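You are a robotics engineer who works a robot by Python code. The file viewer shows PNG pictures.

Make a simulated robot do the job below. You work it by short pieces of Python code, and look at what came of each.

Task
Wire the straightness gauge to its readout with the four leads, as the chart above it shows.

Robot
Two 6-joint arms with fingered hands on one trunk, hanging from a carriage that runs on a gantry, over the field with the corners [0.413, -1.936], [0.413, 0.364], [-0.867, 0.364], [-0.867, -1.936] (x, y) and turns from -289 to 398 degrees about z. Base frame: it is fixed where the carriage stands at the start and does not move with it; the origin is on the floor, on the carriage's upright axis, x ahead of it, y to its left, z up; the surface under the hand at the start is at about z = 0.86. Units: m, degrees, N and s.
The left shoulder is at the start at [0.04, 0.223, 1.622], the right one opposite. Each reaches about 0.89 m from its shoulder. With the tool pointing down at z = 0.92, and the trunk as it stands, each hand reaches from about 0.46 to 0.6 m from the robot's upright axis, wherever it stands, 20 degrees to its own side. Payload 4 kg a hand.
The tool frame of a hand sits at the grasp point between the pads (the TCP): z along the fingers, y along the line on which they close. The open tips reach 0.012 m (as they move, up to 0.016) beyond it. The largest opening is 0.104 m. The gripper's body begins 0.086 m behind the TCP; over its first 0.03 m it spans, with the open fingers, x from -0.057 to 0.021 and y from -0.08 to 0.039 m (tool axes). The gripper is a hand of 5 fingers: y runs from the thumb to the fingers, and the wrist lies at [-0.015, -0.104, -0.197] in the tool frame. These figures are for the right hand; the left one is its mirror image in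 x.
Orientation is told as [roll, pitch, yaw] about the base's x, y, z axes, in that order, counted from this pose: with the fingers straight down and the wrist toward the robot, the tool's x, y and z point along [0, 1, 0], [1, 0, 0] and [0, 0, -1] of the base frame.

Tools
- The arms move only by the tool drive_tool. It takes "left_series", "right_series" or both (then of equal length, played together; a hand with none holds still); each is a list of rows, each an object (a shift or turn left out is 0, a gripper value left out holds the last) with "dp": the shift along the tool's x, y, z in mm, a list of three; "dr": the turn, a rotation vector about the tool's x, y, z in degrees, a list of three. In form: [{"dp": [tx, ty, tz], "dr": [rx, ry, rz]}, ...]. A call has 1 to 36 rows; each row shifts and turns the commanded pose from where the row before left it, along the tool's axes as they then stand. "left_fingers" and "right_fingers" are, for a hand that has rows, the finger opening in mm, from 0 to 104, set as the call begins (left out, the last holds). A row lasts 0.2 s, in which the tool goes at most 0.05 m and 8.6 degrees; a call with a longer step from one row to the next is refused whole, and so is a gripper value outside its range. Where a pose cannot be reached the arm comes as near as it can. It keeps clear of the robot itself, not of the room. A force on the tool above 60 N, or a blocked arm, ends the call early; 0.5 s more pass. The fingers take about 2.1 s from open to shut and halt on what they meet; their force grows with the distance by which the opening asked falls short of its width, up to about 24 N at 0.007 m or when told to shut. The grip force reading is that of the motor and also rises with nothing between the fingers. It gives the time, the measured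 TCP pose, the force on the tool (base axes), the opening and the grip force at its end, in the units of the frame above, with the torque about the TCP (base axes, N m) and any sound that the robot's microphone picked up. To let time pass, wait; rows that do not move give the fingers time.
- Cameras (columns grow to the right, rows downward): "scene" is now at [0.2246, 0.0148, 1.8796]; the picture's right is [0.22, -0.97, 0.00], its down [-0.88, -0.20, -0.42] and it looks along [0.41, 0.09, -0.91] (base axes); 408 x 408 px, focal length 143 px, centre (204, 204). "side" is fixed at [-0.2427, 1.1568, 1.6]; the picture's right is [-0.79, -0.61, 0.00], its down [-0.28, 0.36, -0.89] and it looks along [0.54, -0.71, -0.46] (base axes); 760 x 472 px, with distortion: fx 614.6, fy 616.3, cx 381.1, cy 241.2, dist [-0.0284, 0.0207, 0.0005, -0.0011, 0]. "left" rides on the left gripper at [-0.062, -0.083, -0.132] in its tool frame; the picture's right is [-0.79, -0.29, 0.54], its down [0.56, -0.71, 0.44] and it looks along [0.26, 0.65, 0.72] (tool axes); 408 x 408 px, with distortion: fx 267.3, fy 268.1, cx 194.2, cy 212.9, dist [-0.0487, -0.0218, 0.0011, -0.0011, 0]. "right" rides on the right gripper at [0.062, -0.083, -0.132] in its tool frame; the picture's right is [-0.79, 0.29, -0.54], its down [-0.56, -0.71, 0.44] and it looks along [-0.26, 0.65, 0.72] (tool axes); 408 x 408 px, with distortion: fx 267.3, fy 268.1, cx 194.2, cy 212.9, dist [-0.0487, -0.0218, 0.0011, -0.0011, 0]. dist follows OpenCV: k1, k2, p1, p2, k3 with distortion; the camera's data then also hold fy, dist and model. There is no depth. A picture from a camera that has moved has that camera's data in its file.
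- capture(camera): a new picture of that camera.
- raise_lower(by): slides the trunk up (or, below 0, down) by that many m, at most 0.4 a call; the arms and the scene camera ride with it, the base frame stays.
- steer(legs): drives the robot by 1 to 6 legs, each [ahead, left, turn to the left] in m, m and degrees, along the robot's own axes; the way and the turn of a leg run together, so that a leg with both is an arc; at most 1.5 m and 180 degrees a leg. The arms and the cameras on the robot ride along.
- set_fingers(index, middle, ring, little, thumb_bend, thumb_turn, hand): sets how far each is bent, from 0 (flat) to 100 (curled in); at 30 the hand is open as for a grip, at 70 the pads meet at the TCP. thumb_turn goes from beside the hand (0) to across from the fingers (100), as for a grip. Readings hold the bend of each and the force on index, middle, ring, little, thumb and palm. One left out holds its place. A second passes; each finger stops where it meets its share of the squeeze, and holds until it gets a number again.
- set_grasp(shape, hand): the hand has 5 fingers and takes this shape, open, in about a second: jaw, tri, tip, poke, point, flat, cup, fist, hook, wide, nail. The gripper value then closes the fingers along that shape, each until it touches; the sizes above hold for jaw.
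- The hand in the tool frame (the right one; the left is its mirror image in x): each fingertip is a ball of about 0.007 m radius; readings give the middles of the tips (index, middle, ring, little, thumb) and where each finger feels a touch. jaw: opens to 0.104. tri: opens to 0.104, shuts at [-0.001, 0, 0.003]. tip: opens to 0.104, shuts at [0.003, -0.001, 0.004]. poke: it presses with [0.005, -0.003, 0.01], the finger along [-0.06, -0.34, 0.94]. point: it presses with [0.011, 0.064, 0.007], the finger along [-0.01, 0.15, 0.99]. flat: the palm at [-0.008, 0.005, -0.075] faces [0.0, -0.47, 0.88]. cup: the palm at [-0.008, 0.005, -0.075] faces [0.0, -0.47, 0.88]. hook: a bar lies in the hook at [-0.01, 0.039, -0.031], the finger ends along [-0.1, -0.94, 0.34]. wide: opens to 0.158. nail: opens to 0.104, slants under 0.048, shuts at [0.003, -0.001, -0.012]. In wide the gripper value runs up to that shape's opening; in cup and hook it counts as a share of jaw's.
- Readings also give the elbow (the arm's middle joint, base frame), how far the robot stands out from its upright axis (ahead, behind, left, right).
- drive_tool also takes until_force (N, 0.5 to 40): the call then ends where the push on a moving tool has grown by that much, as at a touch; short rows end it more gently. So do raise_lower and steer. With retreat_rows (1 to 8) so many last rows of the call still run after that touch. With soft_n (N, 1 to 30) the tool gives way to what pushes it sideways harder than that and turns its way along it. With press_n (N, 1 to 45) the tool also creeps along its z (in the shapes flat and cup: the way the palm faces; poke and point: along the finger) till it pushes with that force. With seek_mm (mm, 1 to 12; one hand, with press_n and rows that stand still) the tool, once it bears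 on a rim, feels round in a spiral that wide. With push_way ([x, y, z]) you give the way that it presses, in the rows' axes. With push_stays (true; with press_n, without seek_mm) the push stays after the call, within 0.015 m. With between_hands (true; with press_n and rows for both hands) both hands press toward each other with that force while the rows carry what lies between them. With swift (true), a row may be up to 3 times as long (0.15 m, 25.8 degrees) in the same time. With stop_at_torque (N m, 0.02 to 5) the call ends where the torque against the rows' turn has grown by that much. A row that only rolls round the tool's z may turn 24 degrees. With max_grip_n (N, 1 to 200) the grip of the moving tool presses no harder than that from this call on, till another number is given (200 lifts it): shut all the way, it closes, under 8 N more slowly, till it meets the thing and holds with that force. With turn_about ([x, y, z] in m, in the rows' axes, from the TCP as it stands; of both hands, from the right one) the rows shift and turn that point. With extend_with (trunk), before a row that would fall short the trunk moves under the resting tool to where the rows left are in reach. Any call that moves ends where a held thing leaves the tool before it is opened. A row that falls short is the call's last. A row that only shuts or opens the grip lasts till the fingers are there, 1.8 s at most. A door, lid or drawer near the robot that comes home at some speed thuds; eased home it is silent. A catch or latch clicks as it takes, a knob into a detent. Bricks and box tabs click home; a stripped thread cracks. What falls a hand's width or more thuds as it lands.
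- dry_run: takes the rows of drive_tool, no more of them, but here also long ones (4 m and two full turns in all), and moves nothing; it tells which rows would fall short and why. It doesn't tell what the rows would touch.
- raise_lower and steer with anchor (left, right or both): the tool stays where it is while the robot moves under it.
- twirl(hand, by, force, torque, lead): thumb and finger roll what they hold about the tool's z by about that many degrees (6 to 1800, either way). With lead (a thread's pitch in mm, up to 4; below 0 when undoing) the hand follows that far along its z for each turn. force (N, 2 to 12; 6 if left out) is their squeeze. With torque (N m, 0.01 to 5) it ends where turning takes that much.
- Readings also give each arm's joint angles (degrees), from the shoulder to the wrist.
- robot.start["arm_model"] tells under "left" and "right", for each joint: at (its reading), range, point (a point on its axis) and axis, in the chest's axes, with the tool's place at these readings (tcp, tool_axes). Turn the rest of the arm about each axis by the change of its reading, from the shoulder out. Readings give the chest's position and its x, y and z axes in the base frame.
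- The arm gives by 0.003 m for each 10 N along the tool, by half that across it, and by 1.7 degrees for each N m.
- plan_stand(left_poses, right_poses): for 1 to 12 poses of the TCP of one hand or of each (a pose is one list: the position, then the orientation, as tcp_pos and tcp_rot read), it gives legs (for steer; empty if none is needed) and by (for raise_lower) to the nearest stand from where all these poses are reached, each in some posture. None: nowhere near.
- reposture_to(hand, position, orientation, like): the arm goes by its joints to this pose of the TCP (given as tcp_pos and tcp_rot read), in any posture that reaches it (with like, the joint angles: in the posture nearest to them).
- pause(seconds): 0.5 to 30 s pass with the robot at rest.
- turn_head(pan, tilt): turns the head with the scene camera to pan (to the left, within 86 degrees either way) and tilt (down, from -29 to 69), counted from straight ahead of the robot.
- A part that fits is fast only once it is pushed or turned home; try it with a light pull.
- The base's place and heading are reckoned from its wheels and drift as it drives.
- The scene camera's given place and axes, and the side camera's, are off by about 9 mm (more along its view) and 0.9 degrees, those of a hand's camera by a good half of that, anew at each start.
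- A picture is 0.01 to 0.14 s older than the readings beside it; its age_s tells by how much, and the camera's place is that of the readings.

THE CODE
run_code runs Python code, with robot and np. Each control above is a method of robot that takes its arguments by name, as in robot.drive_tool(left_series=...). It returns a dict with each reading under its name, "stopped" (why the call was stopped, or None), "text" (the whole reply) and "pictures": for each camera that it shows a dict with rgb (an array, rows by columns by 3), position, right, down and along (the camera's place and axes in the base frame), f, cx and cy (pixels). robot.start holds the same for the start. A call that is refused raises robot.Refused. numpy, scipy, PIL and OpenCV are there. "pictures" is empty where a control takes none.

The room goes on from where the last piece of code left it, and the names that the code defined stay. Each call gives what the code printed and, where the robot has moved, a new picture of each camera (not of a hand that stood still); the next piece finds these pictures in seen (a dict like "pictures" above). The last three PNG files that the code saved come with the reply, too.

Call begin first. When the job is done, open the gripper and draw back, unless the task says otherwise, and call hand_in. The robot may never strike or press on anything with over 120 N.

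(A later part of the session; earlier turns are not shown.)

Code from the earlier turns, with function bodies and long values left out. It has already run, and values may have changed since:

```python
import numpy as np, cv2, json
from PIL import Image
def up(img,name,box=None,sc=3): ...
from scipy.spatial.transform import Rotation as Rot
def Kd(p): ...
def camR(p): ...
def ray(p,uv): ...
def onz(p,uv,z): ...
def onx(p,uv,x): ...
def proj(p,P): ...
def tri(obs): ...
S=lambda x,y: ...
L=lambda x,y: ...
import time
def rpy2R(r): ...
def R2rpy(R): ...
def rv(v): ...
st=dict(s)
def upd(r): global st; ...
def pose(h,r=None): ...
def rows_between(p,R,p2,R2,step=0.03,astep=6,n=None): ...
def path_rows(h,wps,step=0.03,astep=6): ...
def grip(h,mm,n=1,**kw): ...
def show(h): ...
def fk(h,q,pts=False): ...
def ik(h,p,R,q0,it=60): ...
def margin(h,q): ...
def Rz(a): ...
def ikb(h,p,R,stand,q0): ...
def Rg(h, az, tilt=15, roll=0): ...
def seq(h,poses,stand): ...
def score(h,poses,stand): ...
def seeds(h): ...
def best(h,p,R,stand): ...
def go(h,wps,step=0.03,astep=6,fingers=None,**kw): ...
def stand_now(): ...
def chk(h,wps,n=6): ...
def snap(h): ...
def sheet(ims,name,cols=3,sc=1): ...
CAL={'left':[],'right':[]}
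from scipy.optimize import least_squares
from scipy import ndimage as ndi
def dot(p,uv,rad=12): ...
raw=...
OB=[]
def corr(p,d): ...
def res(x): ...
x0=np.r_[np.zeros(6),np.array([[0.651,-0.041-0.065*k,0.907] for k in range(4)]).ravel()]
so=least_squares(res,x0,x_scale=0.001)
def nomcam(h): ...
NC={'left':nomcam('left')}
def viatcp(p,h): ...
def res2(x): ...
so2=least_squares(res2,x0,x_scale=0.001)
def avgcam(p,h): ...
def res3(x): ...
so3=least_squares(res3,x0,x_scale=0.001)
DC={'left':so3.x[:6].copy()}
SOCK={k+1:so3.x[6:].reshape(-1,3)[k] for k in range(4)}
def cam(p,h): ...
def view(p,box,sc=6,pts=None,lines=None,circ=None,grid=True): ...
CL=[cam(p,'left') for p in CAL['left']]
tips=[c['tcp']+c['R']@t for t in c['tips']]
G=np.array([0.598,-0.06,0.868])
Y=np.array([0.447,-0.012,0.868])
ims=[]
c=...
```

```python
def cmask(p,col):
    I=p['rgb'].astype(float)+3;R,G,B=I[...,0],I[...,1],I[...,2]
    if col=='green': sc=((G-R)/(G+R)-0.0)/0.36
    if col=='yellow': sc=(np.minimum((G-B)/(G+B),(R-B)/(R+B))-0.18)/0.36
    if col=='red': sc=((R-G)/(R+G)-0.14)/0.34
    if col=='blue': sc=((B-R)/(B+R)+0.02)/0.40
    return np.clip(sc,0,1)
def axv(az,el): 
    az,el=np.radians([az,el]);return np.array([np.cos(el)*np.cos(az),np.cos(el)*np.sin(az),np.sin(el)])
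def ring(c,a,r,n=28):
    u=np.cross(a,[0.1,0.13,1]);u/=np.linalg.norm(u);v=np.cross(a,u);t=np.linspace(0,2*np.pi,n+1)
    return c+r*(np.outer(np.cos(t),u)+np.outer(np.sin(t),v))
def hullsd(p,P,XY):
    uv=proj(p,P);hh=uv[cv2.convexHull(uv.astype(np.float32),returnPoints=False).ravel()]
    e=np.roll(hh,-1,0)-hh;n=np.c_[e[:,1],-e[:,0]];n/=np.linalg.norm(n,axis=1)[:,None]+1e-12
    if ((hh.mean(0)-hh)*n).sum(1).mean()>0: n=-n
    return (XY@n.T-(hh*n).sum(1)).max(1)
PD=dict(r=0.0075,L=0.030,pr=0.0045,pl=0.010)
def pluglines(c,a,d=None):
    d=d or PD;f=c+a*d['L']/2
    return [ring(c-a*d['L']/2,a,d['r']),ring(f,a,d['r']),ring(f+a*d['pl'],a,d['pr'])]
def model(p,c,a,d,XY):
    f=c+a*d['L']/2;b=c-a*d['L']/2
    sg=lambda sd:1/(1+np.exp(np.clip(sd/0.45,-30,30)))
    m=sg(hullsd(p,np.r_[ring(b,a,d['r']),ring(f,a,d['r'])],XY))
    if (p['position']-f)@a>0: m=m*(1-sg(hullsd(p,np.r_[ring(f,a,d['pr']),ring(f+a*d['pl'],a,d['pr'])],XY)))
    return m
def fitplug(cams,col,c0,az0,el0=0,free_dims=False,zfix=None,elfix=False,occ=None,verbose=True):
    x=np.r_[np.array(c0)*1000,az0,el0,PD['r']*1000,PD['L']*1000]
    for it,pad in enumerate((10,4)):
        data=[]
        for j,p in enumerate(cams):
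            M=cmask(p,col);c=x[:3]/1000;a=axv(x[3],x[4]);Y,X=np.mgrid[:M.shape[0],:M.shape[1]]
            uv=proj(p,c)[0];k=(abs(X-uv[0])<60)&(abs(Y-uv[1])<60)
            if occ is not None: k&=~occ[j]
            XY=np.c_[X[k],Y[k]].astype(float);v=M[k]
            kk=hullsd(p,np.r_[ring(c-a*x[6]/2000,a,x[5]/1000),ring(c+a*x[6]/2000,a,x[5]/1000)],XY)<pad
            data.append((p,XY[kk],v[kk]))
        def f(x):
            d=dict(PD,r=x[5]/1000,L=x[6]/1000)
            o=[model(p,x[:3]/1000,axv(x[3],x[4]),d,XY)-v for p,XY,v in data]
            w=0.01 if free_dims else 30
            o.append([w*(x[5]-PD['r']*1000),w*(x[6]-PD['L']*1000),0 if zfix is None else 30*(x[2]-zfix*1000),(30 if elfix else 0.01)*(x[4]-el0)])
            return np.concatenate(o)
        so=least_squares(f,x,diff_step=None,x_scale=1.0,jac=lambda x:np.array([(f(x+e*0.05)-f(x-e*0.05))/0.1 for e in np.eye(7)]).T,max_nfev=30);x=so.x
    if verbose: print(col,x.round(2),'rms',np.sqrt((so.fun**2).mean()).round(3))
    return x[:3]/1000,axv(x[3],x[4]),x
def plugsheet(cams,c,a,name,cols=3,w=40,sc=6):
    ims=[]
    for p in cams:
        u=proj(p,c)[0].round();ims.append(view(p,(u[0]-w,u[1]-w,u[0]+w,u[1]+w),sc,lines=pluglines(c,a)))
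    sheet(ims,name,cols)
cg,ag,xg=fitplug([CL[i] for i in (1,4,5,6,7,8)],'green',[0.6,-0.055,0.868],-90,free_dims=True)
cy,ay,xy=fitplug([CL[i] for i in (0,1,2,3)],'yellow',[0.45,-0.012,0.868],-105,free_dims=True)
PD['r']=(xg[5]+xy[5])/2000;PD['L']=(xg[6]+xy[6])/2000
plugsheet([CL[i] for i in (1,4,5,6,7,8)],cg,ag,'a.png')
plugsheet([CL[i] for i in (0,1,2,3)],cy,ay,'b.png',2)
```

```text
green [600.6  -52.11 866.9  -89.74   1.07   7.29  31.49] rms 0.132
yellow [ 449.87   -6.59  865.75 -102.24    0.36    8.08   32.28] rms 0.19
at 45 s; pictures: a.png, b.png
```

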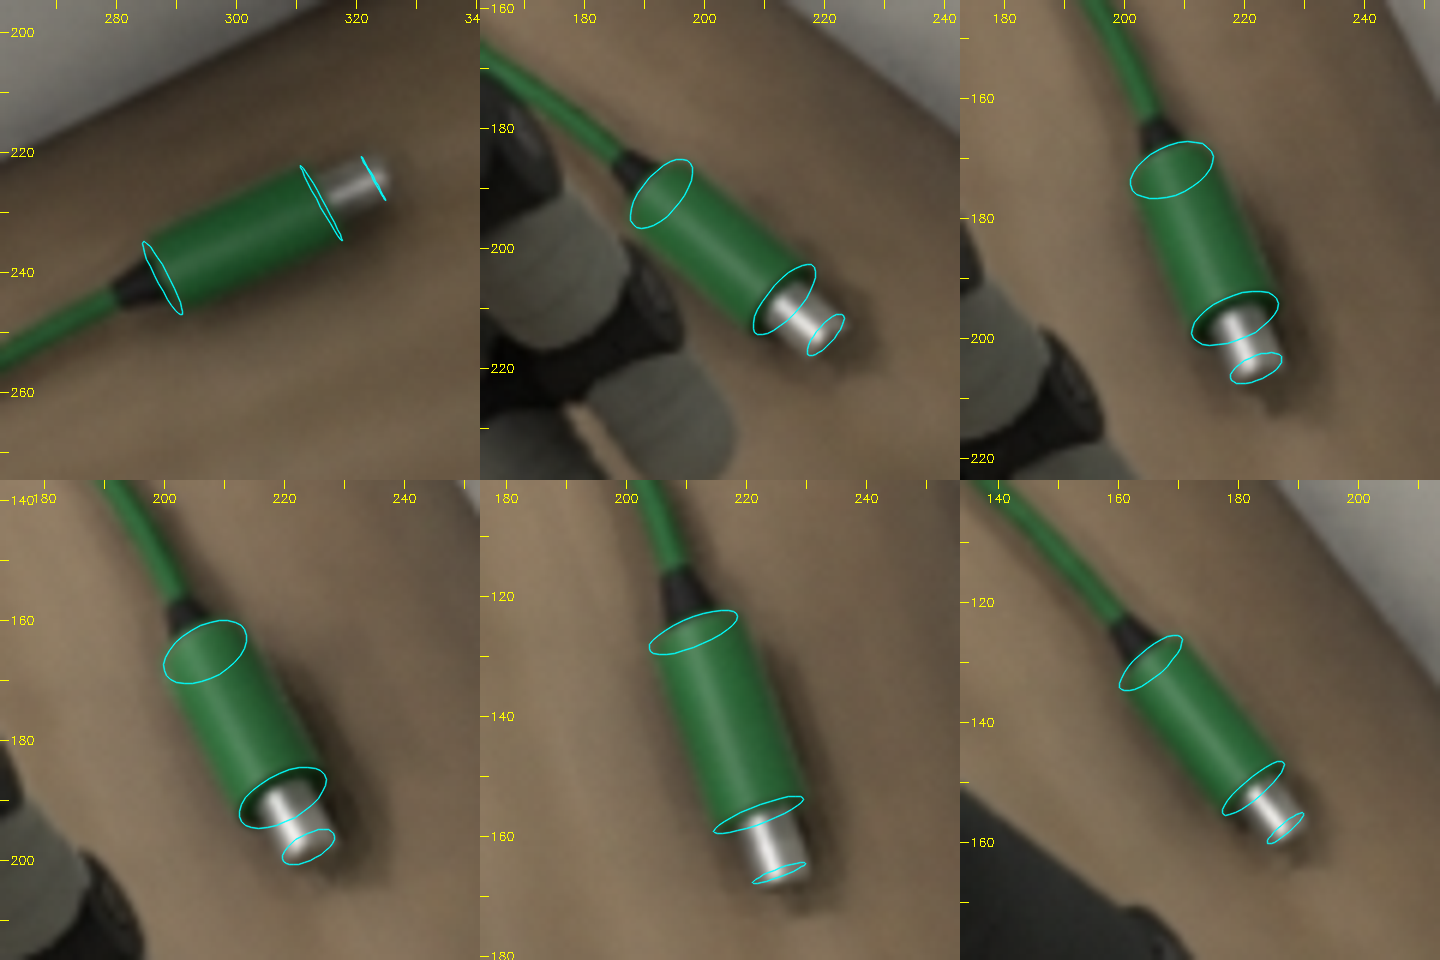

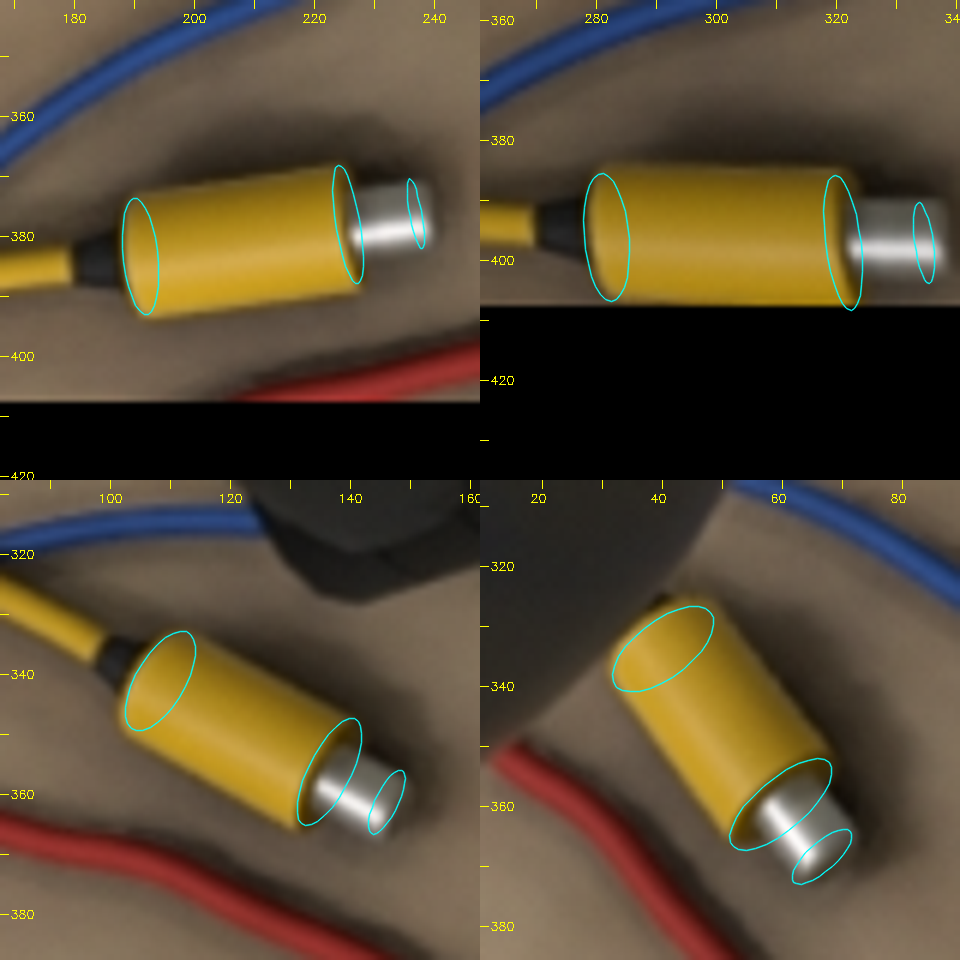

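```python
PD.update(r=0.0075,L=0.032,pr=0.0045,pl=0.011)
print('readout corners',tri([(CL[2],(1131/1.2-816,70/1.2)),(CL[3],(177/1.2,560/1.2-408))]),tri([(CL[3],(478/1.2,833/1.2-408)),(CL[8],(1362/1.2-816,1296/1.2-816)),(CL[0],(411/1.2,156/1.2))]))
print('back top',tri([(CL[2],(1183/1.2-816,11/1.2)),(CL[3],(264/1.2,515/1.2-408))]))
CT={'right':(np.array([0.062,-0.083,-0.132]),camR(dict(right=[-0.79,0.29,-0.54],down=[-0.56,-0.71,0.44],along=[-0.26,0.65,0.72]))),'left':(np.array([-0.062,-0.083,-0.132]),camR(dict(right=[-0.79,-0.29,0.54],down=[0.56,-0.71,0.44],along=[0.26,0.65,0.72])))}
def lookpose(h,C,T,uv,psi):
    t,Rc=CT[h];v=np.array([(uv[0]-194)/267,(uv[1]-213)/268,1]);v=Rc@v/np.linalg.norm(v)
    w=np.array(T,float)-C;w/=np.linalg.norm(w)
    R=Rot.align_vectors([w,[0,0,-1]],[v,Rc[:,1]],weights=[1e4,1])[0].as_matrix();R=rv(w*psi)@R
    return np.array(C)-R@t,R
def handpts(h,p,R):
    B=[[x,y,z] for x in (-0.058,0.024) for y,z in ((0.05,-0.045),(-0.055,-0.05),(0.04,-0.1),(-0.08,-0.116),(-0.14,-0.2),(-0.06,-0.22))]+[[0.015,0.03,0.011],[-0.02,0.03,0.011],[0,-0.03,0.011],[0.085,-0.1,-0.15],[0.08,-0.07,-0.115]]
    B=np.array(B)
    if h=='left': B[:,0]*=-1
    return p+B@R.T
sd=stand_now();res_=[]
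for C in [(0.55,-0.45,0.97),(0.5,-0.45,0.98),(0.52,-0.42,0.95),(0.48,-0.42,1.0)]:
  for uv in [(70,150),(120,110),(70,260)]:
    for psi in range(-75,76,15):
        p,R=lookpose('right',np.array(C),[0.64,-0.15,0.91],uv,psi)
        H=handpts('right',p,R)
        if H[:,2].min()<0.895 or H[:,1].max()>-0.30: continue
        m,q=best('right',p,R,sd)
        res_.append((round(m),C,uv,psi,p.round(3),R2rpy(R).round(0),q,H.min(0).round(2),H.max(0).round(2)))
res_.sort(key=lambda a:-a[0])
for a in res_[:14]: print(*a)
```

```text
readout corners (array([0.6613, 0.0134, 1.0259]), [9.006744393581751e-05, 9.006744393574175e-05]) (array([ 0.6638, -0.2834,  0.8515]), [0.002024052697241396, 0.001467125654319927, 0.002609027356510728])
back top (array([0.8618, 0.03  , 1.0201]), [0.00013313321908659743, 0.00013313321908654148])
-1 (0.55, -0.45, 0.97) (70, 150) -60 [ 0.677 -0.341  0.973] [-39. -39.  92.] None [ 0.52 -0.57  0.95] [ 0.7  -0.31  1.1 ]
-1 (0.55, -0.45, 0.97) (70, 150) -45 [ 0.68  -0.346  0.949] [-20. -42.  77.] None [ 0.52 -0.58  0.92] [ 0.72 -0.31  1.08]
-1 (0.55, -0.45, 0.97) (70, 150) -30 [ 0.677 -0.35   0.924] [  0. -41.  61.] None [ 0.52 -0.59  0.9 ] [ 0.73 -0.32  1.05]
-1 (0.55, -0.45, 0.97) (120, 110) -75 [ 0.681 -0.345  0.965] [-48. -24.  95.] None [ 0.51 -0.55  0.95] [ 0.7  -0.31  1.11]
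-1 (0.55, -0.45, 0.97) (120, 110) -60 [ 0.682 -0.35   0.94 ] [-32. -28.  85.] None [ 0.52 -0.56  0.92] [ 0.71 -0.31  1.1 ]
-1 (0.5, -0.45, 0.98) (70, 150) -75 [ 0.634 -0.352  1.002] [-55. -32.  96.] None [ 0.45 -0.57  0.96] [ 0.65 -0.32  1.12]
-1 (0.5, -0.45, 0.98) (70, 150) -60 [ 0.642 -0.36   0.98 ] [-38. -38.  83.] None [ 0.47 -0.58  0.95] [ 0.67 -0.33  1.11]
-1 (0.5, -0.45, 0.98) (70, 150) -45 [ 0.644 -0.367  0.956] [-19. -41.  68.] None [ 0.47 -0.59  0.93] [ 0.68 -0.33  1.09]
-1 (0.5, -0.45, 0.98) (70, 150) -30 [ 0.64  -0.37   0.932] [ -0. -40.  53.] None [ 0.47 -0.59  0.9 ] [ 0.69 -0.34  1.06]
-1 (0.5, -0.45, 0.98) (120, 110) -75 [ 0.645 -0.365  0.973] [-48. -23.  87.] None [ 0.46 -0.56  0.95] [ 0.67 -0.32  1.13]
-1 (0.5, -0.45, 0.98) (120, 110) -60 [ 0.644 -0.371  0.948] [-32. -27.  77.] None [ 0.47 -0.57  0.93] [ 0.67 -0.33  1.11]
-1 (0.5, -0.45, 0.98) (120, 110) -45 [ 0.638 -0.374  0.923] [-16. -29.  66.] None [ 0.47 -0.58  0.9 ] [ 0.68 -0.34  1.09]
-1 (0.5, -0.45, 0.98) (70, 260) -45 [ 0.618 -0.331  0.991] [-19. -56.  82.] None [ 0.47 -0.58  0.96] [ 0.65 -0.3   1.09]
-1 (0.5, -0.45, 0.98) (70, 260) -30 [ 0.625 -0.338  0.975] [  8. -57.  57.] None [ 0.47 -0.58  0.94] [ 0.68 -0.31  1.06]
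at 45 s; pictures: none, as the robot has not moved
```

```python
t=time.time();res_=[]
for C in [(0.5,-0.55,0.98),(0.4,-0.52,1.0),(0.35,-0.45,1.0),(0.5,-0.62,0.98),(0.4,-0.6,1.0),(0.3,-0.5,1.02)]:
  for uv in [(70,150),(120,90),(70,260)]:
    for psi in range(-90,61,15):
        p,R=lookpose('right',np.array(C),[0.64,-0.15,0.91],uv,psi)
        H=handpts('right',p,R)
        if H[:,2].min()<0.895 or H[:,1].max()>-0.33: continue
        m,q=best('right',p,R,sd)
        res_.append((round(m),C,uv,psi,p.round(3),R2rpy(R).round(0),q,H.min(0).round(2),H.max(0).round(2)))
res_.sort(key=lambda a:-a[0]);print(time.time()-t)
for a in res_[:22]: print(*a)
```

```text
8.921764612197876
16 (0.4, -0.6, 1.0) (70, 260) -15 [ 0.533 -0.5    0.982] [ 34. -54.  29.] [ 28.  -7.   0.  41.  98. -69. -96.] [ 0.37 -0.73  0.94] [ 0.59 -0.47  1.07]
16 (0.4, -0.6, 1.0) (70, 260) 0 [ 0.532 -0.503  0.964] [ 51. -44.  14.] [ 31.  -7.   0.  31. 102. -66. -89.] [ 0.37 -0.73  0.92] [ 0.59 -0.48  1.05]
15 (0.4, -0.6, 1.0) (70, 150) -15 [ 0.535 -0.526  0.933] [ 18. -37.  35.] [ 23.  -8.   0.  30. -91.  54.  71.] [ 0.37 -0.75  0.91] [ 0.6  -0.5   1.07]
15 (0.4, -0.6, 1.0) (120, 90) -30 [ 0.532 -0.536  0.919] [  0. -27.  50.] [  21.   -8.    0.   40. -111.   52.   75.] [ 0.37 -0.74  0.9 ] [ 0.59 -0.5   1.09]
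15 (0.4, -0.6, 1.0) (70, 260) -30 [ 0.531 -0.495  1.   ] [  8. -59.  53.] [  25.   -8.    0.   50.   94.  -72. -104.] [ 0.37 -0.73  0.97] [ 0.58 -0.47  1.09]
14 (0.4, -0.6, 1.0) (70, 150) -30 [ 0.544 -0.527  0.956] [  0. -42.  49.] [ 21.  -9.   0.  38. -92.  55.  60.] [ 0.37 -0.74  0.93] [ 0.59 -0.49  1.08]
14 (0.4, -0.6, 1.0) (120, 90) -45 [ 0.545 -0.538  0.943] [-16. -28.  61.] [  18.   -9.    0.   48. -111.   50.   63.] [ 0.37 -0.73  0.92] [ 0.59 -0.5   1.11]
13 (0.4, -0.6, 1.0) (70, 150) -45 [ 0.548 -0.524  0.981] [-20. -43.  65.] [ 18. -10.   0.  45. -92.  56.  49.] [ 0.37 -0.74  0.95] [ 0.58 -0.49  1.11]
13 (0.4, -0.6, 1.0) (70, 260) -45 [ 0.524 -0.488  1.016] [-20. -58.  80.] [  22.  -10.    0.   59.   90.  -75. -112.] [ 0.37 -0.73  0.98] [ 0.56 -0.46  1.11]
12 (0.4, -0.6, 1.0) (70, 150) -60 [ 0.546 -0.518  1.005] [-39. -40.  81.] [ 15. -11.   0.  51. -93.  58.  37.] [ 0.37 -0.73  0.98] [ 0.57 -0.48  1.13]
12 (0.4, -0.6, 1.0) (120, 90) -60 [ 0.552 -0.537  0.969] [-33. -27.  71.] [  14.  -11.    0.   55. -109.   49.   49.] [ 0.37 -0.72  0.95] [ 0.58 -0.49  1.13]
12 (0.4, -0.6, 1.0) (70, 260) -75 [ 0.5   -0.471  1.038] [-57. -40. 114.] [ 18. -11.   0.  47. -94.  81.  25.] [ 0.37 -0.72  0.98] [ 0.53 -0.44  1.14]
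12 (0.4, -0.6, 1.0) (70, 260) -60 [ 0.514 -0.48   1.029] [-42. -51. 101.] [ 22. -11.   0.  39. -89.  79.  34.] [ 0.37 -0.73  0.99] [ 0.54 -0.45  1.13]
11 (0.5, -0.62, 0.98) (120, 90) -90 [ 0.63  -0.517  1.006] [-64. -20. 100.] [ 35. -12.   0.  19. -87.  57.  -5.] [ 0.44 -0.72  0.96] [ 0.64 -0.48  1.13]
11 (0.4, -0.6, 1.0) (70, 150) -75 [ 0.539 -0.51   1.027] [-56. -34.  93.] [ 12. -12.   0.  57. -94.  61.  24.] [ 0.35 -0.72  0.98] [ 0.56 -0.47  1.14]
11 (0.4, -0.6, 1.0) (70, 260) -90 [ 0.485 -0.462  1.043] [-67. -28. 122.] [  14.  -12.    0.   54. -100.   83.   15.] [ 0.35 -0.7   0.98] [ 0.51 -0.43  1.14]
10 (0.5, -0.62, 0.98) (70, 150) -90 [ 0.603 -0.498  1.03 ] [-71. -26. 115.] [  36.  -11.    0.   41.   87.  -73. -162.] [ 0.44 -0.73  0.96] [ 0.62 -0.46  1.13]
10 (0.5, -0.62, 0.98) (120, 90) -75 [ 0.637 -0.523  0.98 ] [-49. -25.  92.] [  39.  -13.    0.   36.   75.  -57. -144.] [ 0.46 -0.73  0.96] [ 0.66 -0.48  1.12]
10 (0.4, -0.6, 1.0) (70, 150) -90 [ 0.526 -0.499  1.045] [-69. -25. 103.] [  9. -13.   0.  62. -94.  64.  11.] [ 0.33 -0.71  0.98] [ 0.54 -0.46  1.14]
10 (0.4, -0.6, 1.0) (120, 90) -75 [ 0.553 -0.532  0.996] [-49. -24.  81.] [  10.  -13.    0.   61. -106.   49.   33.] [ 0.36 -0.71  0.98] [ 0.58 -0.48  1.15]
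9 (0.4, -0.52, 1.0) (70, 260) 0 [ 0.539 -0.435  0.96 ] [ 49. -43.  10.] [ 25. -14.   0.  39.  97. -55. -89.] [ 0.36 -0.66  0.91] [ 0.6  -0.41  1.05]
9 (0.4, -0.6, 1.0) (120, 90) -90 [ 0.548 -0.524  1.022] [-63. -18.  88.] [   7.  -14.    0.   65. -103.   50.   16.] [ 0.34 -0.7   0.98] [ 0.57 -0.47  1.15]
at 45 s; pictures: none, as the robot has not moved
```

```python
ZT=0.860
def grasp_pose(h,c,a,tilt=10,lean=6,ahead=0.003):
    az=np.degrees(np.arctan2(a[1],a[0]));sg=1 if h=='left' else -1
    R=Rg(h,az,tilt,sg*lean);m=np.array([sg*0.0018,0,0.0028])
    return np.array(c)-R@m-axv(az,0)*ahead,R
def tipsw(h):
    p,R=pose(h);return p+np.array(st[h+'_fingertips'])@R.T
h='left'
pg,Rgp=grasp_pose(h,[cg[0],cg[1],ZT+0.0075],ag)
print(pg,R2rpy(Rgp))
wps=[([0.55,-0.07,0.95],Rgp),(pg+[-0.01,0,0.045],Rgp)]
print(chk(h,wps))
r=go(h,wps,fingers=28)
r=go(h,[(pg+[0,0,0.035],Rgp)],step=0.01,until_force=3)
upd(robot.pause(seconds=0.5));show(h);print(tipsw(h))
c1=cam(snap(h),h)
c_,a_,x_=fitplug([c1],'green',cg,-90,zfix=0.867,elfix=True)
tp=tipsw(h)[[0,1,4]]
Image.fromarray(view(c1,(140,190,290,350),6,pts=tp-[0,0,0.035],lines=pluglines(c_,a_))).save('a.png')
```

```text
[ 0.6003 -0.0504  0.8706] [-10.      -6.       0.2557]
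[(True, 33, [-15.0, 41.0, 0.0, 93.0, 34.0, -33.0, 24.0]), (True, 33, [-3.0, 37.0, 0.0, 77.0, 44.0, -33.0, 6.0])]
left tcp_pos=[0.6005, -0.0499, 0.905] tcp_rot=[-10.3, -6.1, 0.5] ft_force=[-0.9, 0.0, -0.5] wrist_torque=[0.0, -0.07, 0.01] opening=0.0272 grasp_force=0.1 finger forces=[0.1, 1.4, 0.1, 0.1, 0.0, 0.0] joint angles=[0.8, 35.3, 0.0, 71.9, 45.7, -32.5, 1.8]
[[ 0.6214 -0.0579  0.9045]
 [ 0.6219 -0.0407  0.9018]
 [ 0.5867 -0.0148  0.9541]
 [ 0.585   0.0022  0.9573]
 [ 0.5787 -0.0511  0.9003]]
green [599.72 -54.88 867.   -93.16   0.     7.47  31.99] rms 0.484
at 50 s; pictures: scene, left, side, a.png
```

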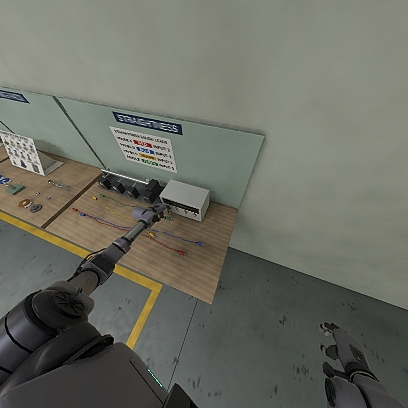

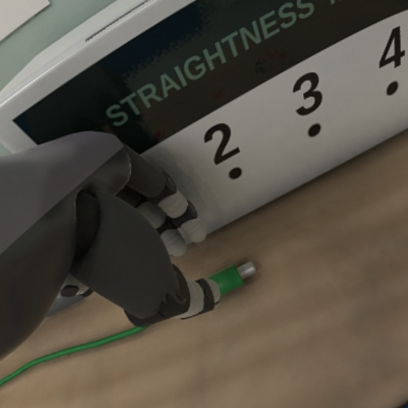

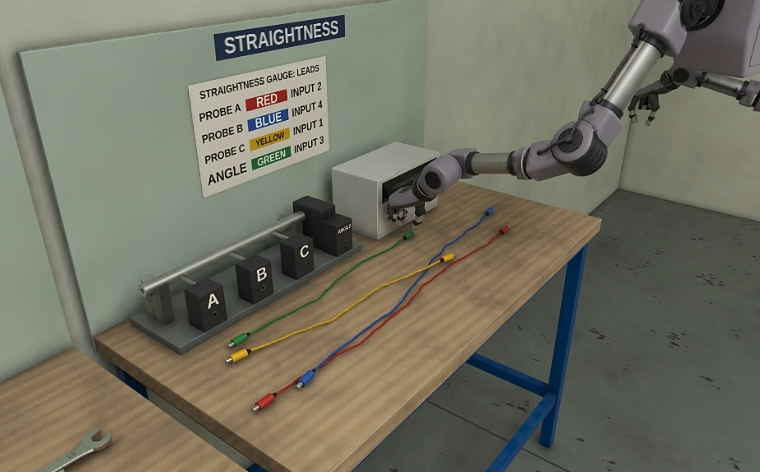

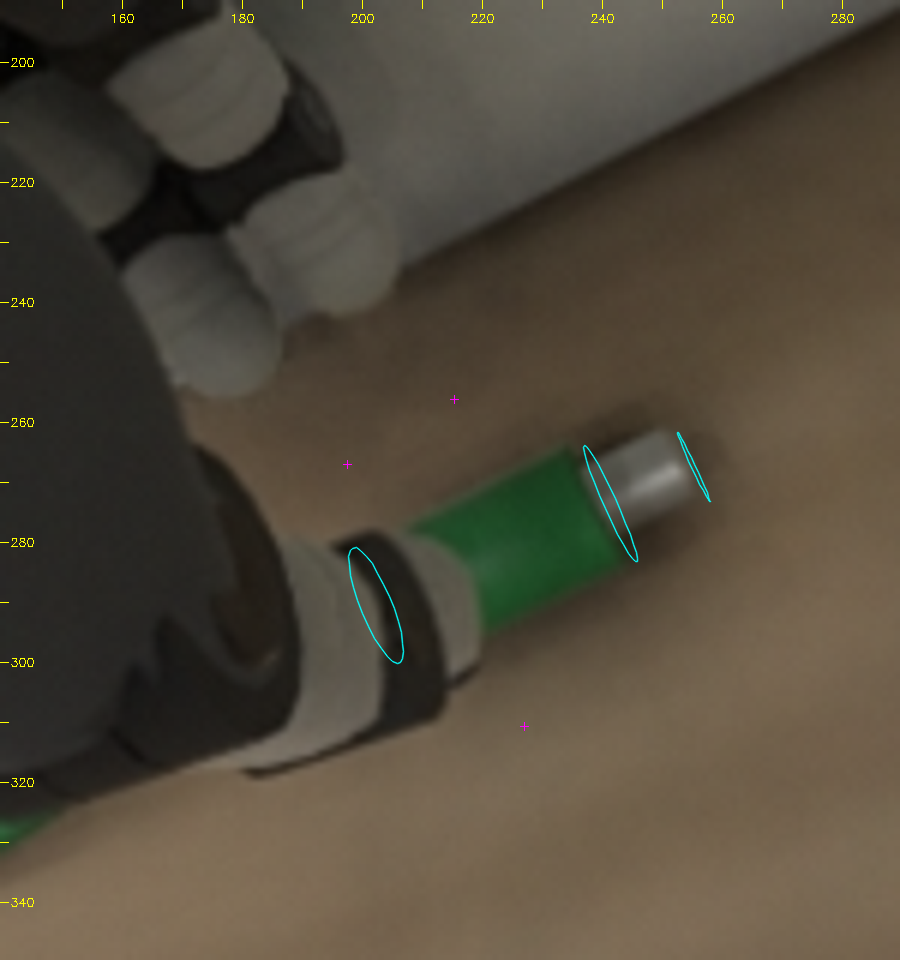

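```python
r=upd(robot.pause(seconds=0.5));print('\n'.join(l for l in r['text'].split('\n') if l.startswith('left')))
p,R=pose(h)
r=go(h,[(p+[-0.005,0,0],R)],step=0.005)
r=upd(robot.pause(seconds=0.5));print('\n'.join(l for l in r['text'].split('\n') if l.startswith('left')))
c1=cam(snap(h),h)
for k in (2,3,4):
    u=proj(c1,SOCK[k])[0];print(k,u,dot(c1,u)[0])
up(robot.capture(camera='side')['pictures']['side']['rgb'],'a.png',(340,140,480,260),7)
```

```text
left_tcp_pos: [0.6005, -0.0499, 0.905]
left_tcp_rot: [-10.3, -6.1, 0.5]
left_ft_force: [-2.5, 0.3, -0.2]
left_mean force: [-1.31, -0.25, 0.11]
left_wrist_torque: [-0.01, -0.04, -0.01]
left_opening: 0.0272
left_grasp_force: 0.0
left_shape: tri
left_bend: [59.0, 59.0, 95.0, 96.0, 59.0, 100.0]
left_finger forces: [0.1, 1.4, 0.0, 0.0, 0.1, 0.0]
left_fingertips: [[-0.0076, 0.0207, 0.0041], [0.0099, 0.021, 0.0038], [0.0257, -0.0082, -0.0558], [0.0418, -0.0094, -0.0621], [-0.0006, -0.0222, 0.0025]]
left_touch: [-, [0.01, 0.0566, -0.0308], -, -, -]
left_joint angles: [0.8, 35.3, 0.0, 71.9, 45.7, -32.5, 1.8]
left_elbow: [0.1787, -0.0595, 1.1889]
left_tcp_pos: [0.5969, -0.0483, 0.9052]
left_tcp_rot: [-10.3, -6.1, 0.5]
left_ft_force: [0.5, 0.0, 0.0]
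left_mean force: [0.11, 0.29, -0.37]
left_wrist_torque: [0.01, 0.02, 0.01]
left_opening: 0.0274
left_grasp_force: 0.0
left_shape: tri
left_bend: [59.0, 59.0, 95.0, 96.0, 59.0, 100.0]
left_finger forces: [0.0, 0.0, 0.0, 0.0, 0.0, 0.1]
left_fingertips: [[-0.0076, 0.0207, 0.0041], [0.0099, 0.021, 0.0038], [0.0257, -0.0082, -0.0558], [0.0418, -0.0094, -0.0621], [-0.0006, -0.0222, 0.0025]]
left_joint angles: [-0.1, 35.6, 0.0, 72.8, 45.6, -32.4, 2.5]
left_elbow: [0.177, -0.0581, 1.1913]
2 [232.7129 169.2318] [233.9544 169.7575]
3 [310.4639 126.9579] [311.9446 127.1535]
4 [387.1264  85.6696] [388.8138  85.8607]
at 52 s; pictures: scene, left, side, a.png
```

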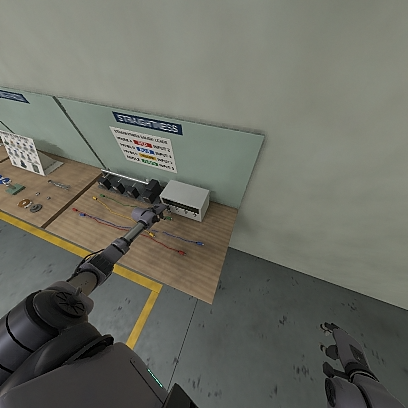

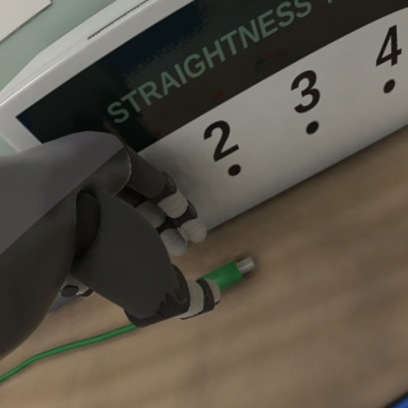

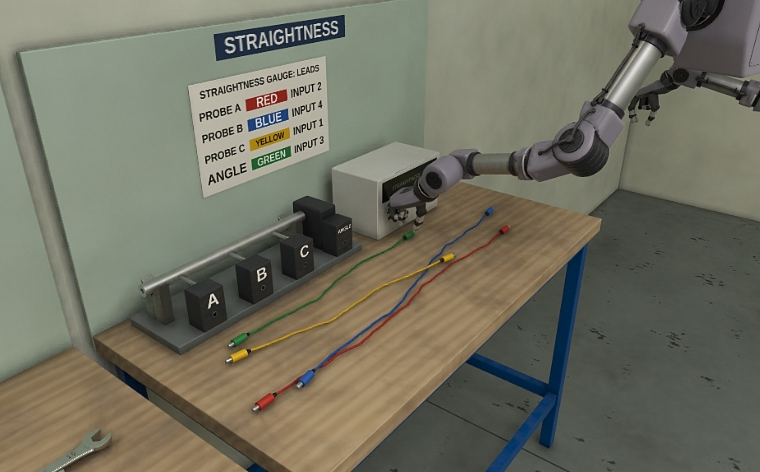

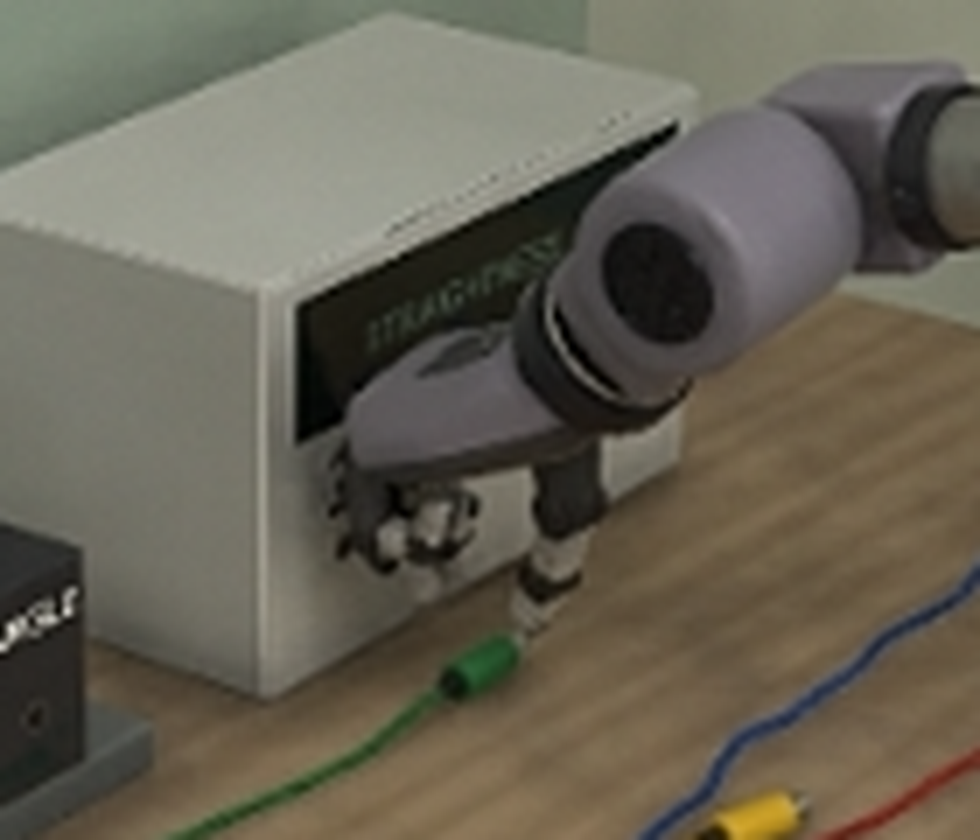

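```python
def touchinfo(r,h): print('\n'.join(l for l in r['text'].split('\n') if (l.startswith(h) and any(k in l for k in('tcp','mean','touch','finger','opening','grasp','torque'))) or not (':' in l and l.split(':')[0].startswith(('left','right','trunk','robot x','stands','chest','head','clock')))))
tgt=pg+[-0.003,0,0]
r=go(h,[(tgt+[0,0,0.012],Rgp)],step=0.008,until_force=3)
touchinfo(r,h)
r=go(h,[(tgt+[0,0,-0.003],Rgp)],step=0.002,until_force=2)
r=upd(robot.pause(seconds=0.5));touchinfo(r,h);print(tipsw(h))
c1=cam(snap(h),h)
Image.fromarray(view(c1,(140,190,290,350),6,pts=tipsw(h)[[0,1,4]],lines=pluglines(cg,ag))).save('a.png')
```

```text
left_tcp_pos: [0.5967, -0.0514, 0.8829]
left_tcp_rot: [-9.8, -5.9, 0.0]
left_wrist_torque: [0.03, -0.03, 0.0]
left_opening: 0.0274
left_grasp_force: 0.1
left_finger forces: [0.1, 0.0, 0.0, 0.0, 0.0, 0.0]
left_fingertips: [[-0.0076, 0.0207, 0.0041], [0.0099, 0.021, 0.0038], [0.0257, -0.0082, -0.0558], [0.0418, -0.0094, -0.0621], [-0.0006, -0.0222, 0.0025]]
STOPPED: stopped in row 7 (left hand): the force on the tool changed by as much as was asked; the commanded pose now lies on the row's line, as far along as the tool got
left_tcp_pos: [0.5977, -0.0496, 0.8743]
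left_tcp_rot: [-9.6, -6.0, 0.3]
left_mean force: [0.52, 0.02, 0.09]
left_wrist_torque: [-0.02, 0.02, -0.03]
left_opening: 0.028
left_grasp_force: 0.0
left_finger forces: [0.0, 0.0, 0.0, 0.0, 0.4, 0.0]
left_fingertips: [[-0.0076, 0.0207, 0.0041], [0.0099, 0.021, 0.0038], [0.0257, -0.0082, -0.0558], [0.0418, -0.0094, -0.0621], [-0.0006, -0.0222, 0.0025]]
left_touch: [-, -, -, -, [0.0061, -0.0241, 0.011]]
[[ 0.6186 -0.0577  0.8737]
 [ 0.6191 -0.0404  0.8711]
 [ 0.5841 -0.015   0.9239]
 [ 0.5824  0.0019  0.9273]
 [ 0.5759 -0.0507  0.8696]]
at 56 s; pictures: scene, left, side, a.png
```

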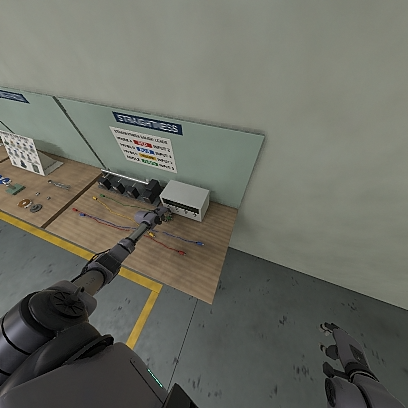

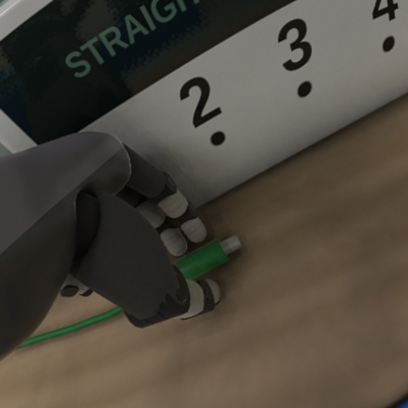

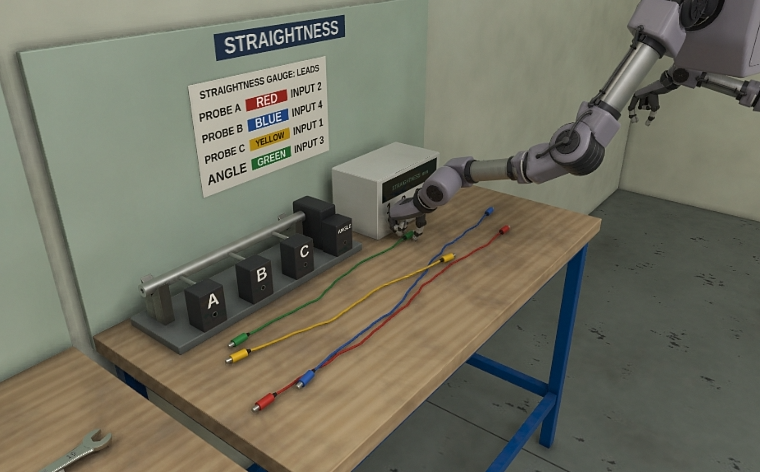

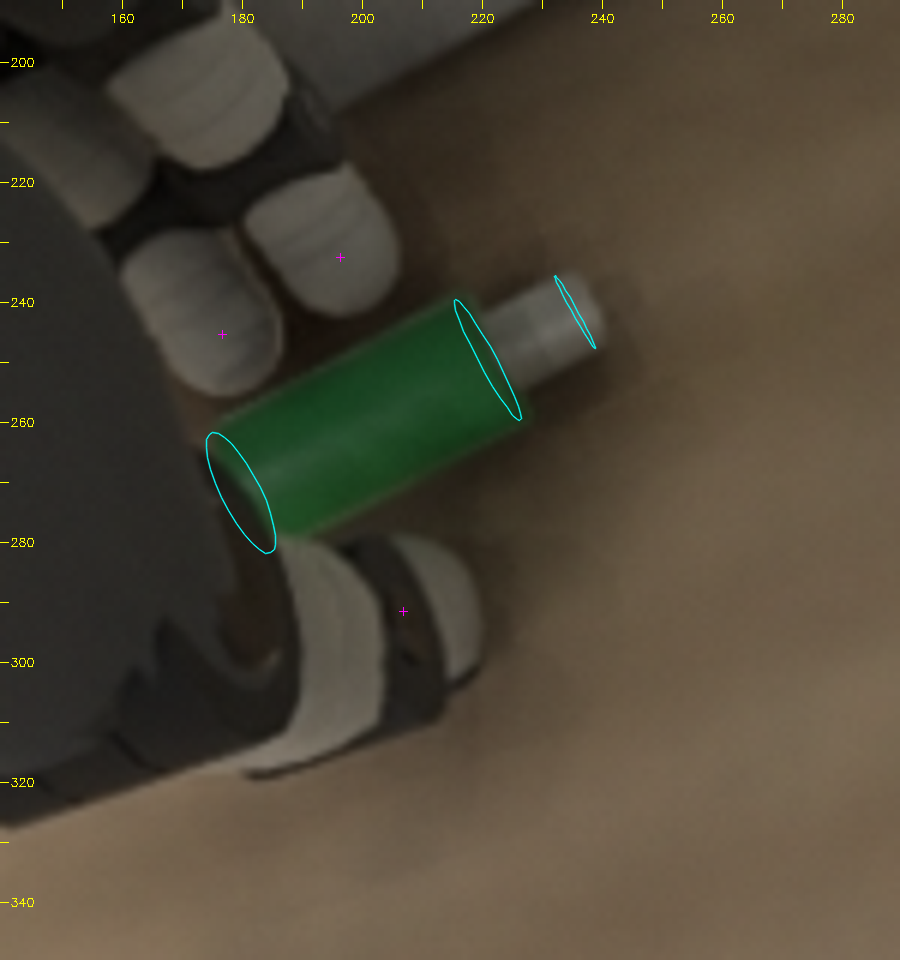

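```python
r=grip(h,21);touchinfo(r,h)
pg,Rgp=grasp_pose(h,[cg[0],cg[1],ZT+0.0075],ag,tilt=9,lean=2,ahead=0.002)
p,R=pose(h)
r=go(h,[([0.598,pg[1],0.8755],Rgp)],step=0.002,astep=2,until_force=3);touchinfo(r,h)
r=go(h,[([0.598,pg[1],0.868],Rgp)],step=0.0015,until_force=2);touchinfo(r,h);print(tipsw(h)[[0,1,4]])
r=grip(h,0,max_grip_n=10);r=upd(robot.pause(seconds=0.5));touchinfo(r,h);print(tipsw(h)[[0,1,4]])
c1=cam(snap(h),h)
Image.fromarray(view(c1,(140,190,290,350),6,pts=tipsw(h)[[0,1,4]],lines=pluglines(cg,ag))).save('a.png')
```

```text
left_tcp_pos: [0.5975, -0.0496, 0.8742]
left_tcp_rot: [-9.6, -6.0, 0.3]
left_mean force: [0.1, 0.13, 0.18]
left_wrist_torque: [-0.03, -0.01, 0.01]
left_opening: 0.0204
left_grasp_force: 0.0
left_finger forces: [0.0, 0.0, 0.0, 0.0, 0.0, 0.0]
left_fingertips: [[-0.0068, 0.0165, 0.003], [0.0097, 0.0164, 0.0031], [0.0268, -0.0069, -0.0559], [0.0421, -0.0091, -0.0633], [0.0, -0.0163, 0.0019]]
left_tcp_pos: [0.5975, -0.0513, 0.8759]
left_tcp_rot: [-9.3, -1.9, 0.4]
left_wrist_torque: [0.01, 0.0, 0.02]
left_opening: 0.0216
left_grasp_force: 0.0
left_finger forces: [0.1, 0.1, 0.1, 0.0, 0.0, 0.0]
left_fingertips: [[-0.0064, 0.0171, 0.0039], [0.0108, 0.0168, 0.0046], [0.0261, -0.0068, -0.0549], [0.0424, -0.0099, -0.0626], [-0.0011, -0.0173, 0.0034]]
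STOPPED: stopped in row 4 (left hand): the force on the tool changed by as much as was asked; the commanded pose now lies on the row's line, as far along as the tool got
left_tcp_pos: [0.5985, -0.0516, 0.8733]
left_tcp_rot: [-9.3, -1.9, 0.4]
left_wrist_torque: [-0.01, 0.0, -0.01]
left_opening: 0.0226
left_grasp_force: 0.1
left_finger forces: [0.0, 0.5, 0.0, 0.0, 0.0, 0.1]
left_fingertips: [[-0.0064, 0.0171, 0.0039], [0.0108, 0.0168, 0.0046], [0.0261, -0.0068, -0.0549], [0.0424, -0.0099, -0.0626], [-0.0011, -0.0173, 0.0034]]
left_touch: [-, [0.0138, 0.0148, 0.0112], -, -, -]
stopped in row 4 (left hand): the force on the tool changed by as much as was asked; the commanded pose now lies on the row's line, as far along as the tool got
[[ 0.6157 -0.0584  0.8711]
 [ 0.6154 -0.0416  0.8676]
 [ 0.5813 -0.0534  0.8696]]
left_tcp_pos: [0.599, -0.0515, 0.8737]
left_tcp_rot: [-9.3, -1.9, 0.4]
left_mean force: [0.45, 0.01, 1.13]
left_wrist_torque: [-0.04, 0.0, 0.01]
left_opening: 0.0115
left_grasp_force: 10.1
left_finger forces: [5.0, 4.8, 0.0, 0.0, 8.5, 0.0]
left_fingertips: [[-0.0067, 0.0117, 0.0039], [0.01, 0.012, 0.0037], [0.0265, -0.007, -0.0623], [0.0419, -0.0096, -0.0666], [0.0001, -0.0132, 0.0025]]
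left_touch: [[-0.0071, 0.0077, 0.0049], [0.0091, 0.0066, 0.0032], -, -, [0.0022, -0.0074, 0.0039]]
[[ 0.6108 -0.0587  0.8713]
 [ 0.6111 -0.0421  0.8688]
 [ 0.5859 -0.0519  0.8708]]
at 61 s; pictures: scene, left, side, a.png
```

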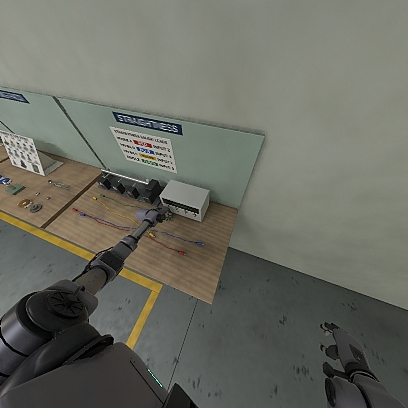

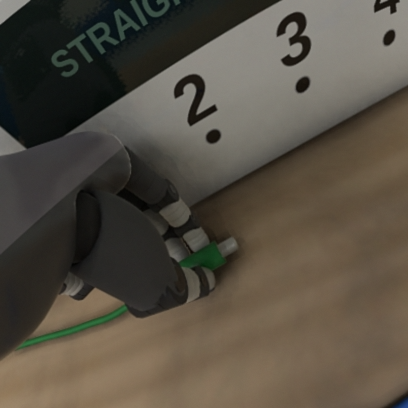

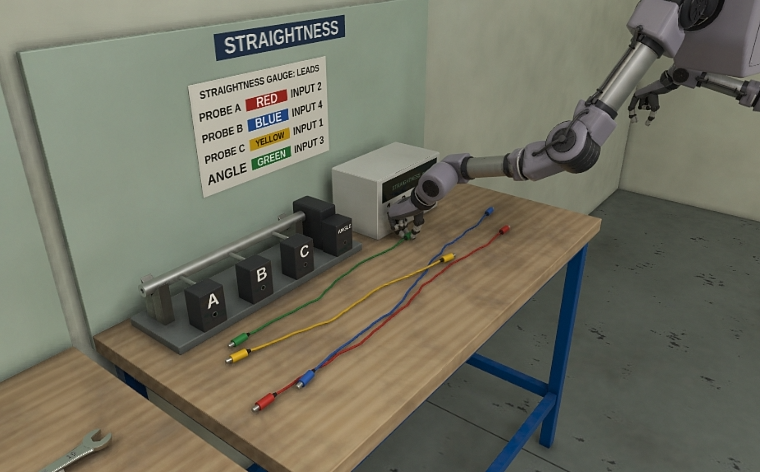

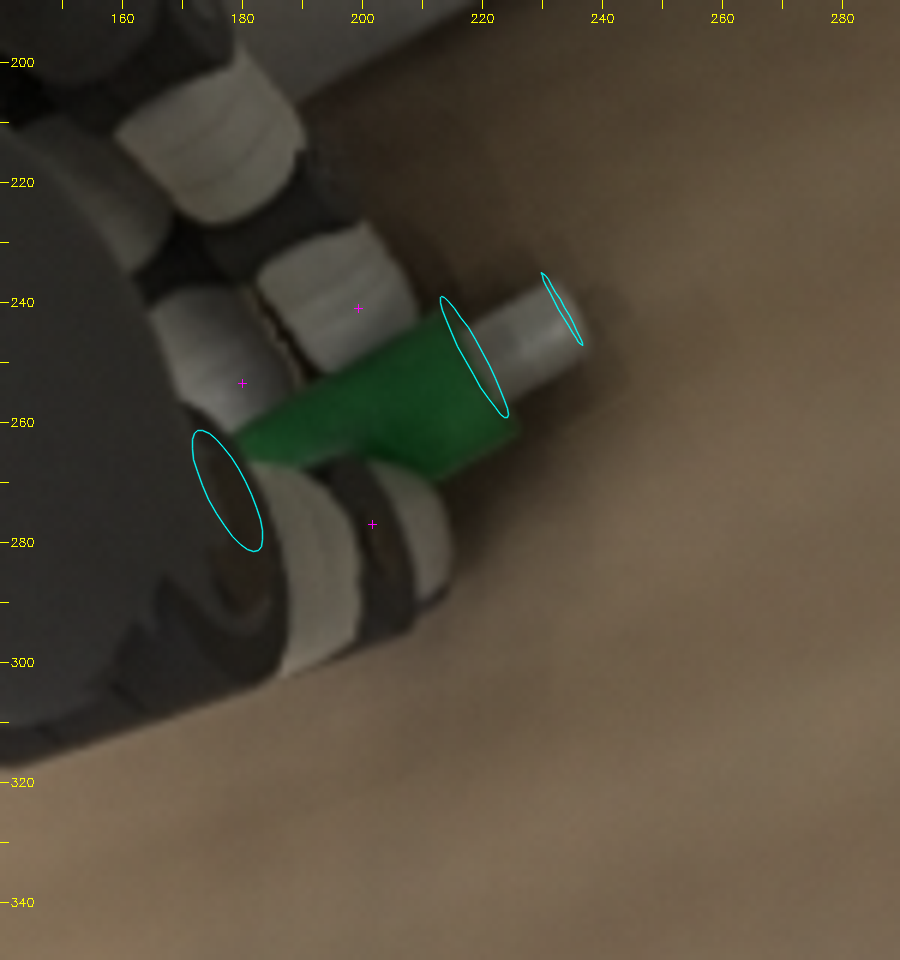

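```python
r=grip(h,0,max_grip_n=16);touchinfo(r,h)
p,R=pose(h)
inh0=(R.T@(np.array([p[0]-0.0003,cg[1],0.8675])-p),R.T@axv(-90,0));print(inh0)
r=go(h,[(p+[-0.003,0,0.012],R),(p+[-0.035,0,0.05],R)],step=0.008)
r=upd(robot.pause(seconds=0.5));touchinfo(r,h)
c2=cam(snap(h),h)
Image.fromarray(view(c2,(150,210,260,310),8,pts=tipsw(h)[[0,1,4]],lines=pluglines(c2['tcp']+c2['R']@inh0[0],c2['R']@inh0[1]))).save('a.png')
```

```text
left_tcp_pos: [0.5988, -0.0516, 0.8738]
left_tcp_rot: [-9.3, -1.9, 0.4]
left_mean force: [0.39, -0.36, 1.2]
left_wrist_torque: [-0.04, -0.01, 0.0]
left_opening: 0.0112
left_grasp_force: 16.2
left_finger forces: [7.5, 7.5, 0.1, 0.0, 14.7, 0.0]
left_fingertips: [[-0.0067, 0.0117, 0.0039], [0.01, 0.012, 0.0037], [0.0276, -0.0041, -0.0656], [0.0431, -0.0078, -0.0699], [-0.0003, -0.0123, 0.0033]]
left_touch: [[-0.0069, 0.0086, 0.0053], [0.0098, 0.0078, 0.0046], -, -, [0.0016, -0.0083, 0.0048]]
(array([ 0.0005, -0.0005,  0.0063]), array([-0.9869, -0.007 ,  0.1614]))
left_tcp_pos: [0.5633, -0.0524, 0.9233]
left_tcp_rot: [-9.3, -1.9, 0.4]
left_mean force: [-0.06, 0.22, -0.44]
left_wrist_torque: [0.0, 0.01, 0.03]
left_opening: 0.0107
left_grasp_force: 16.3
left_finger forces: [6.6, 7.8, 0.1, 0.0, 14.1, 0.0]
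left_fingertips: [[-0.0067, 0.0117, 0.0039], [0.01, 0.012, 0.0037], [0.0276, -0.0041, -0.0656], [0.0438, -0.0071, -0.0702], [0.0002, -0.0116, 0.003]]
left_touch: [[-0.0062, 0.0083, 0.005], [0.0106, 0.0085, 0.0039], -, -, [0.0006, -0.0077, 0.0037]]
at 64 s; pictures: scene, left, side, a.png
```

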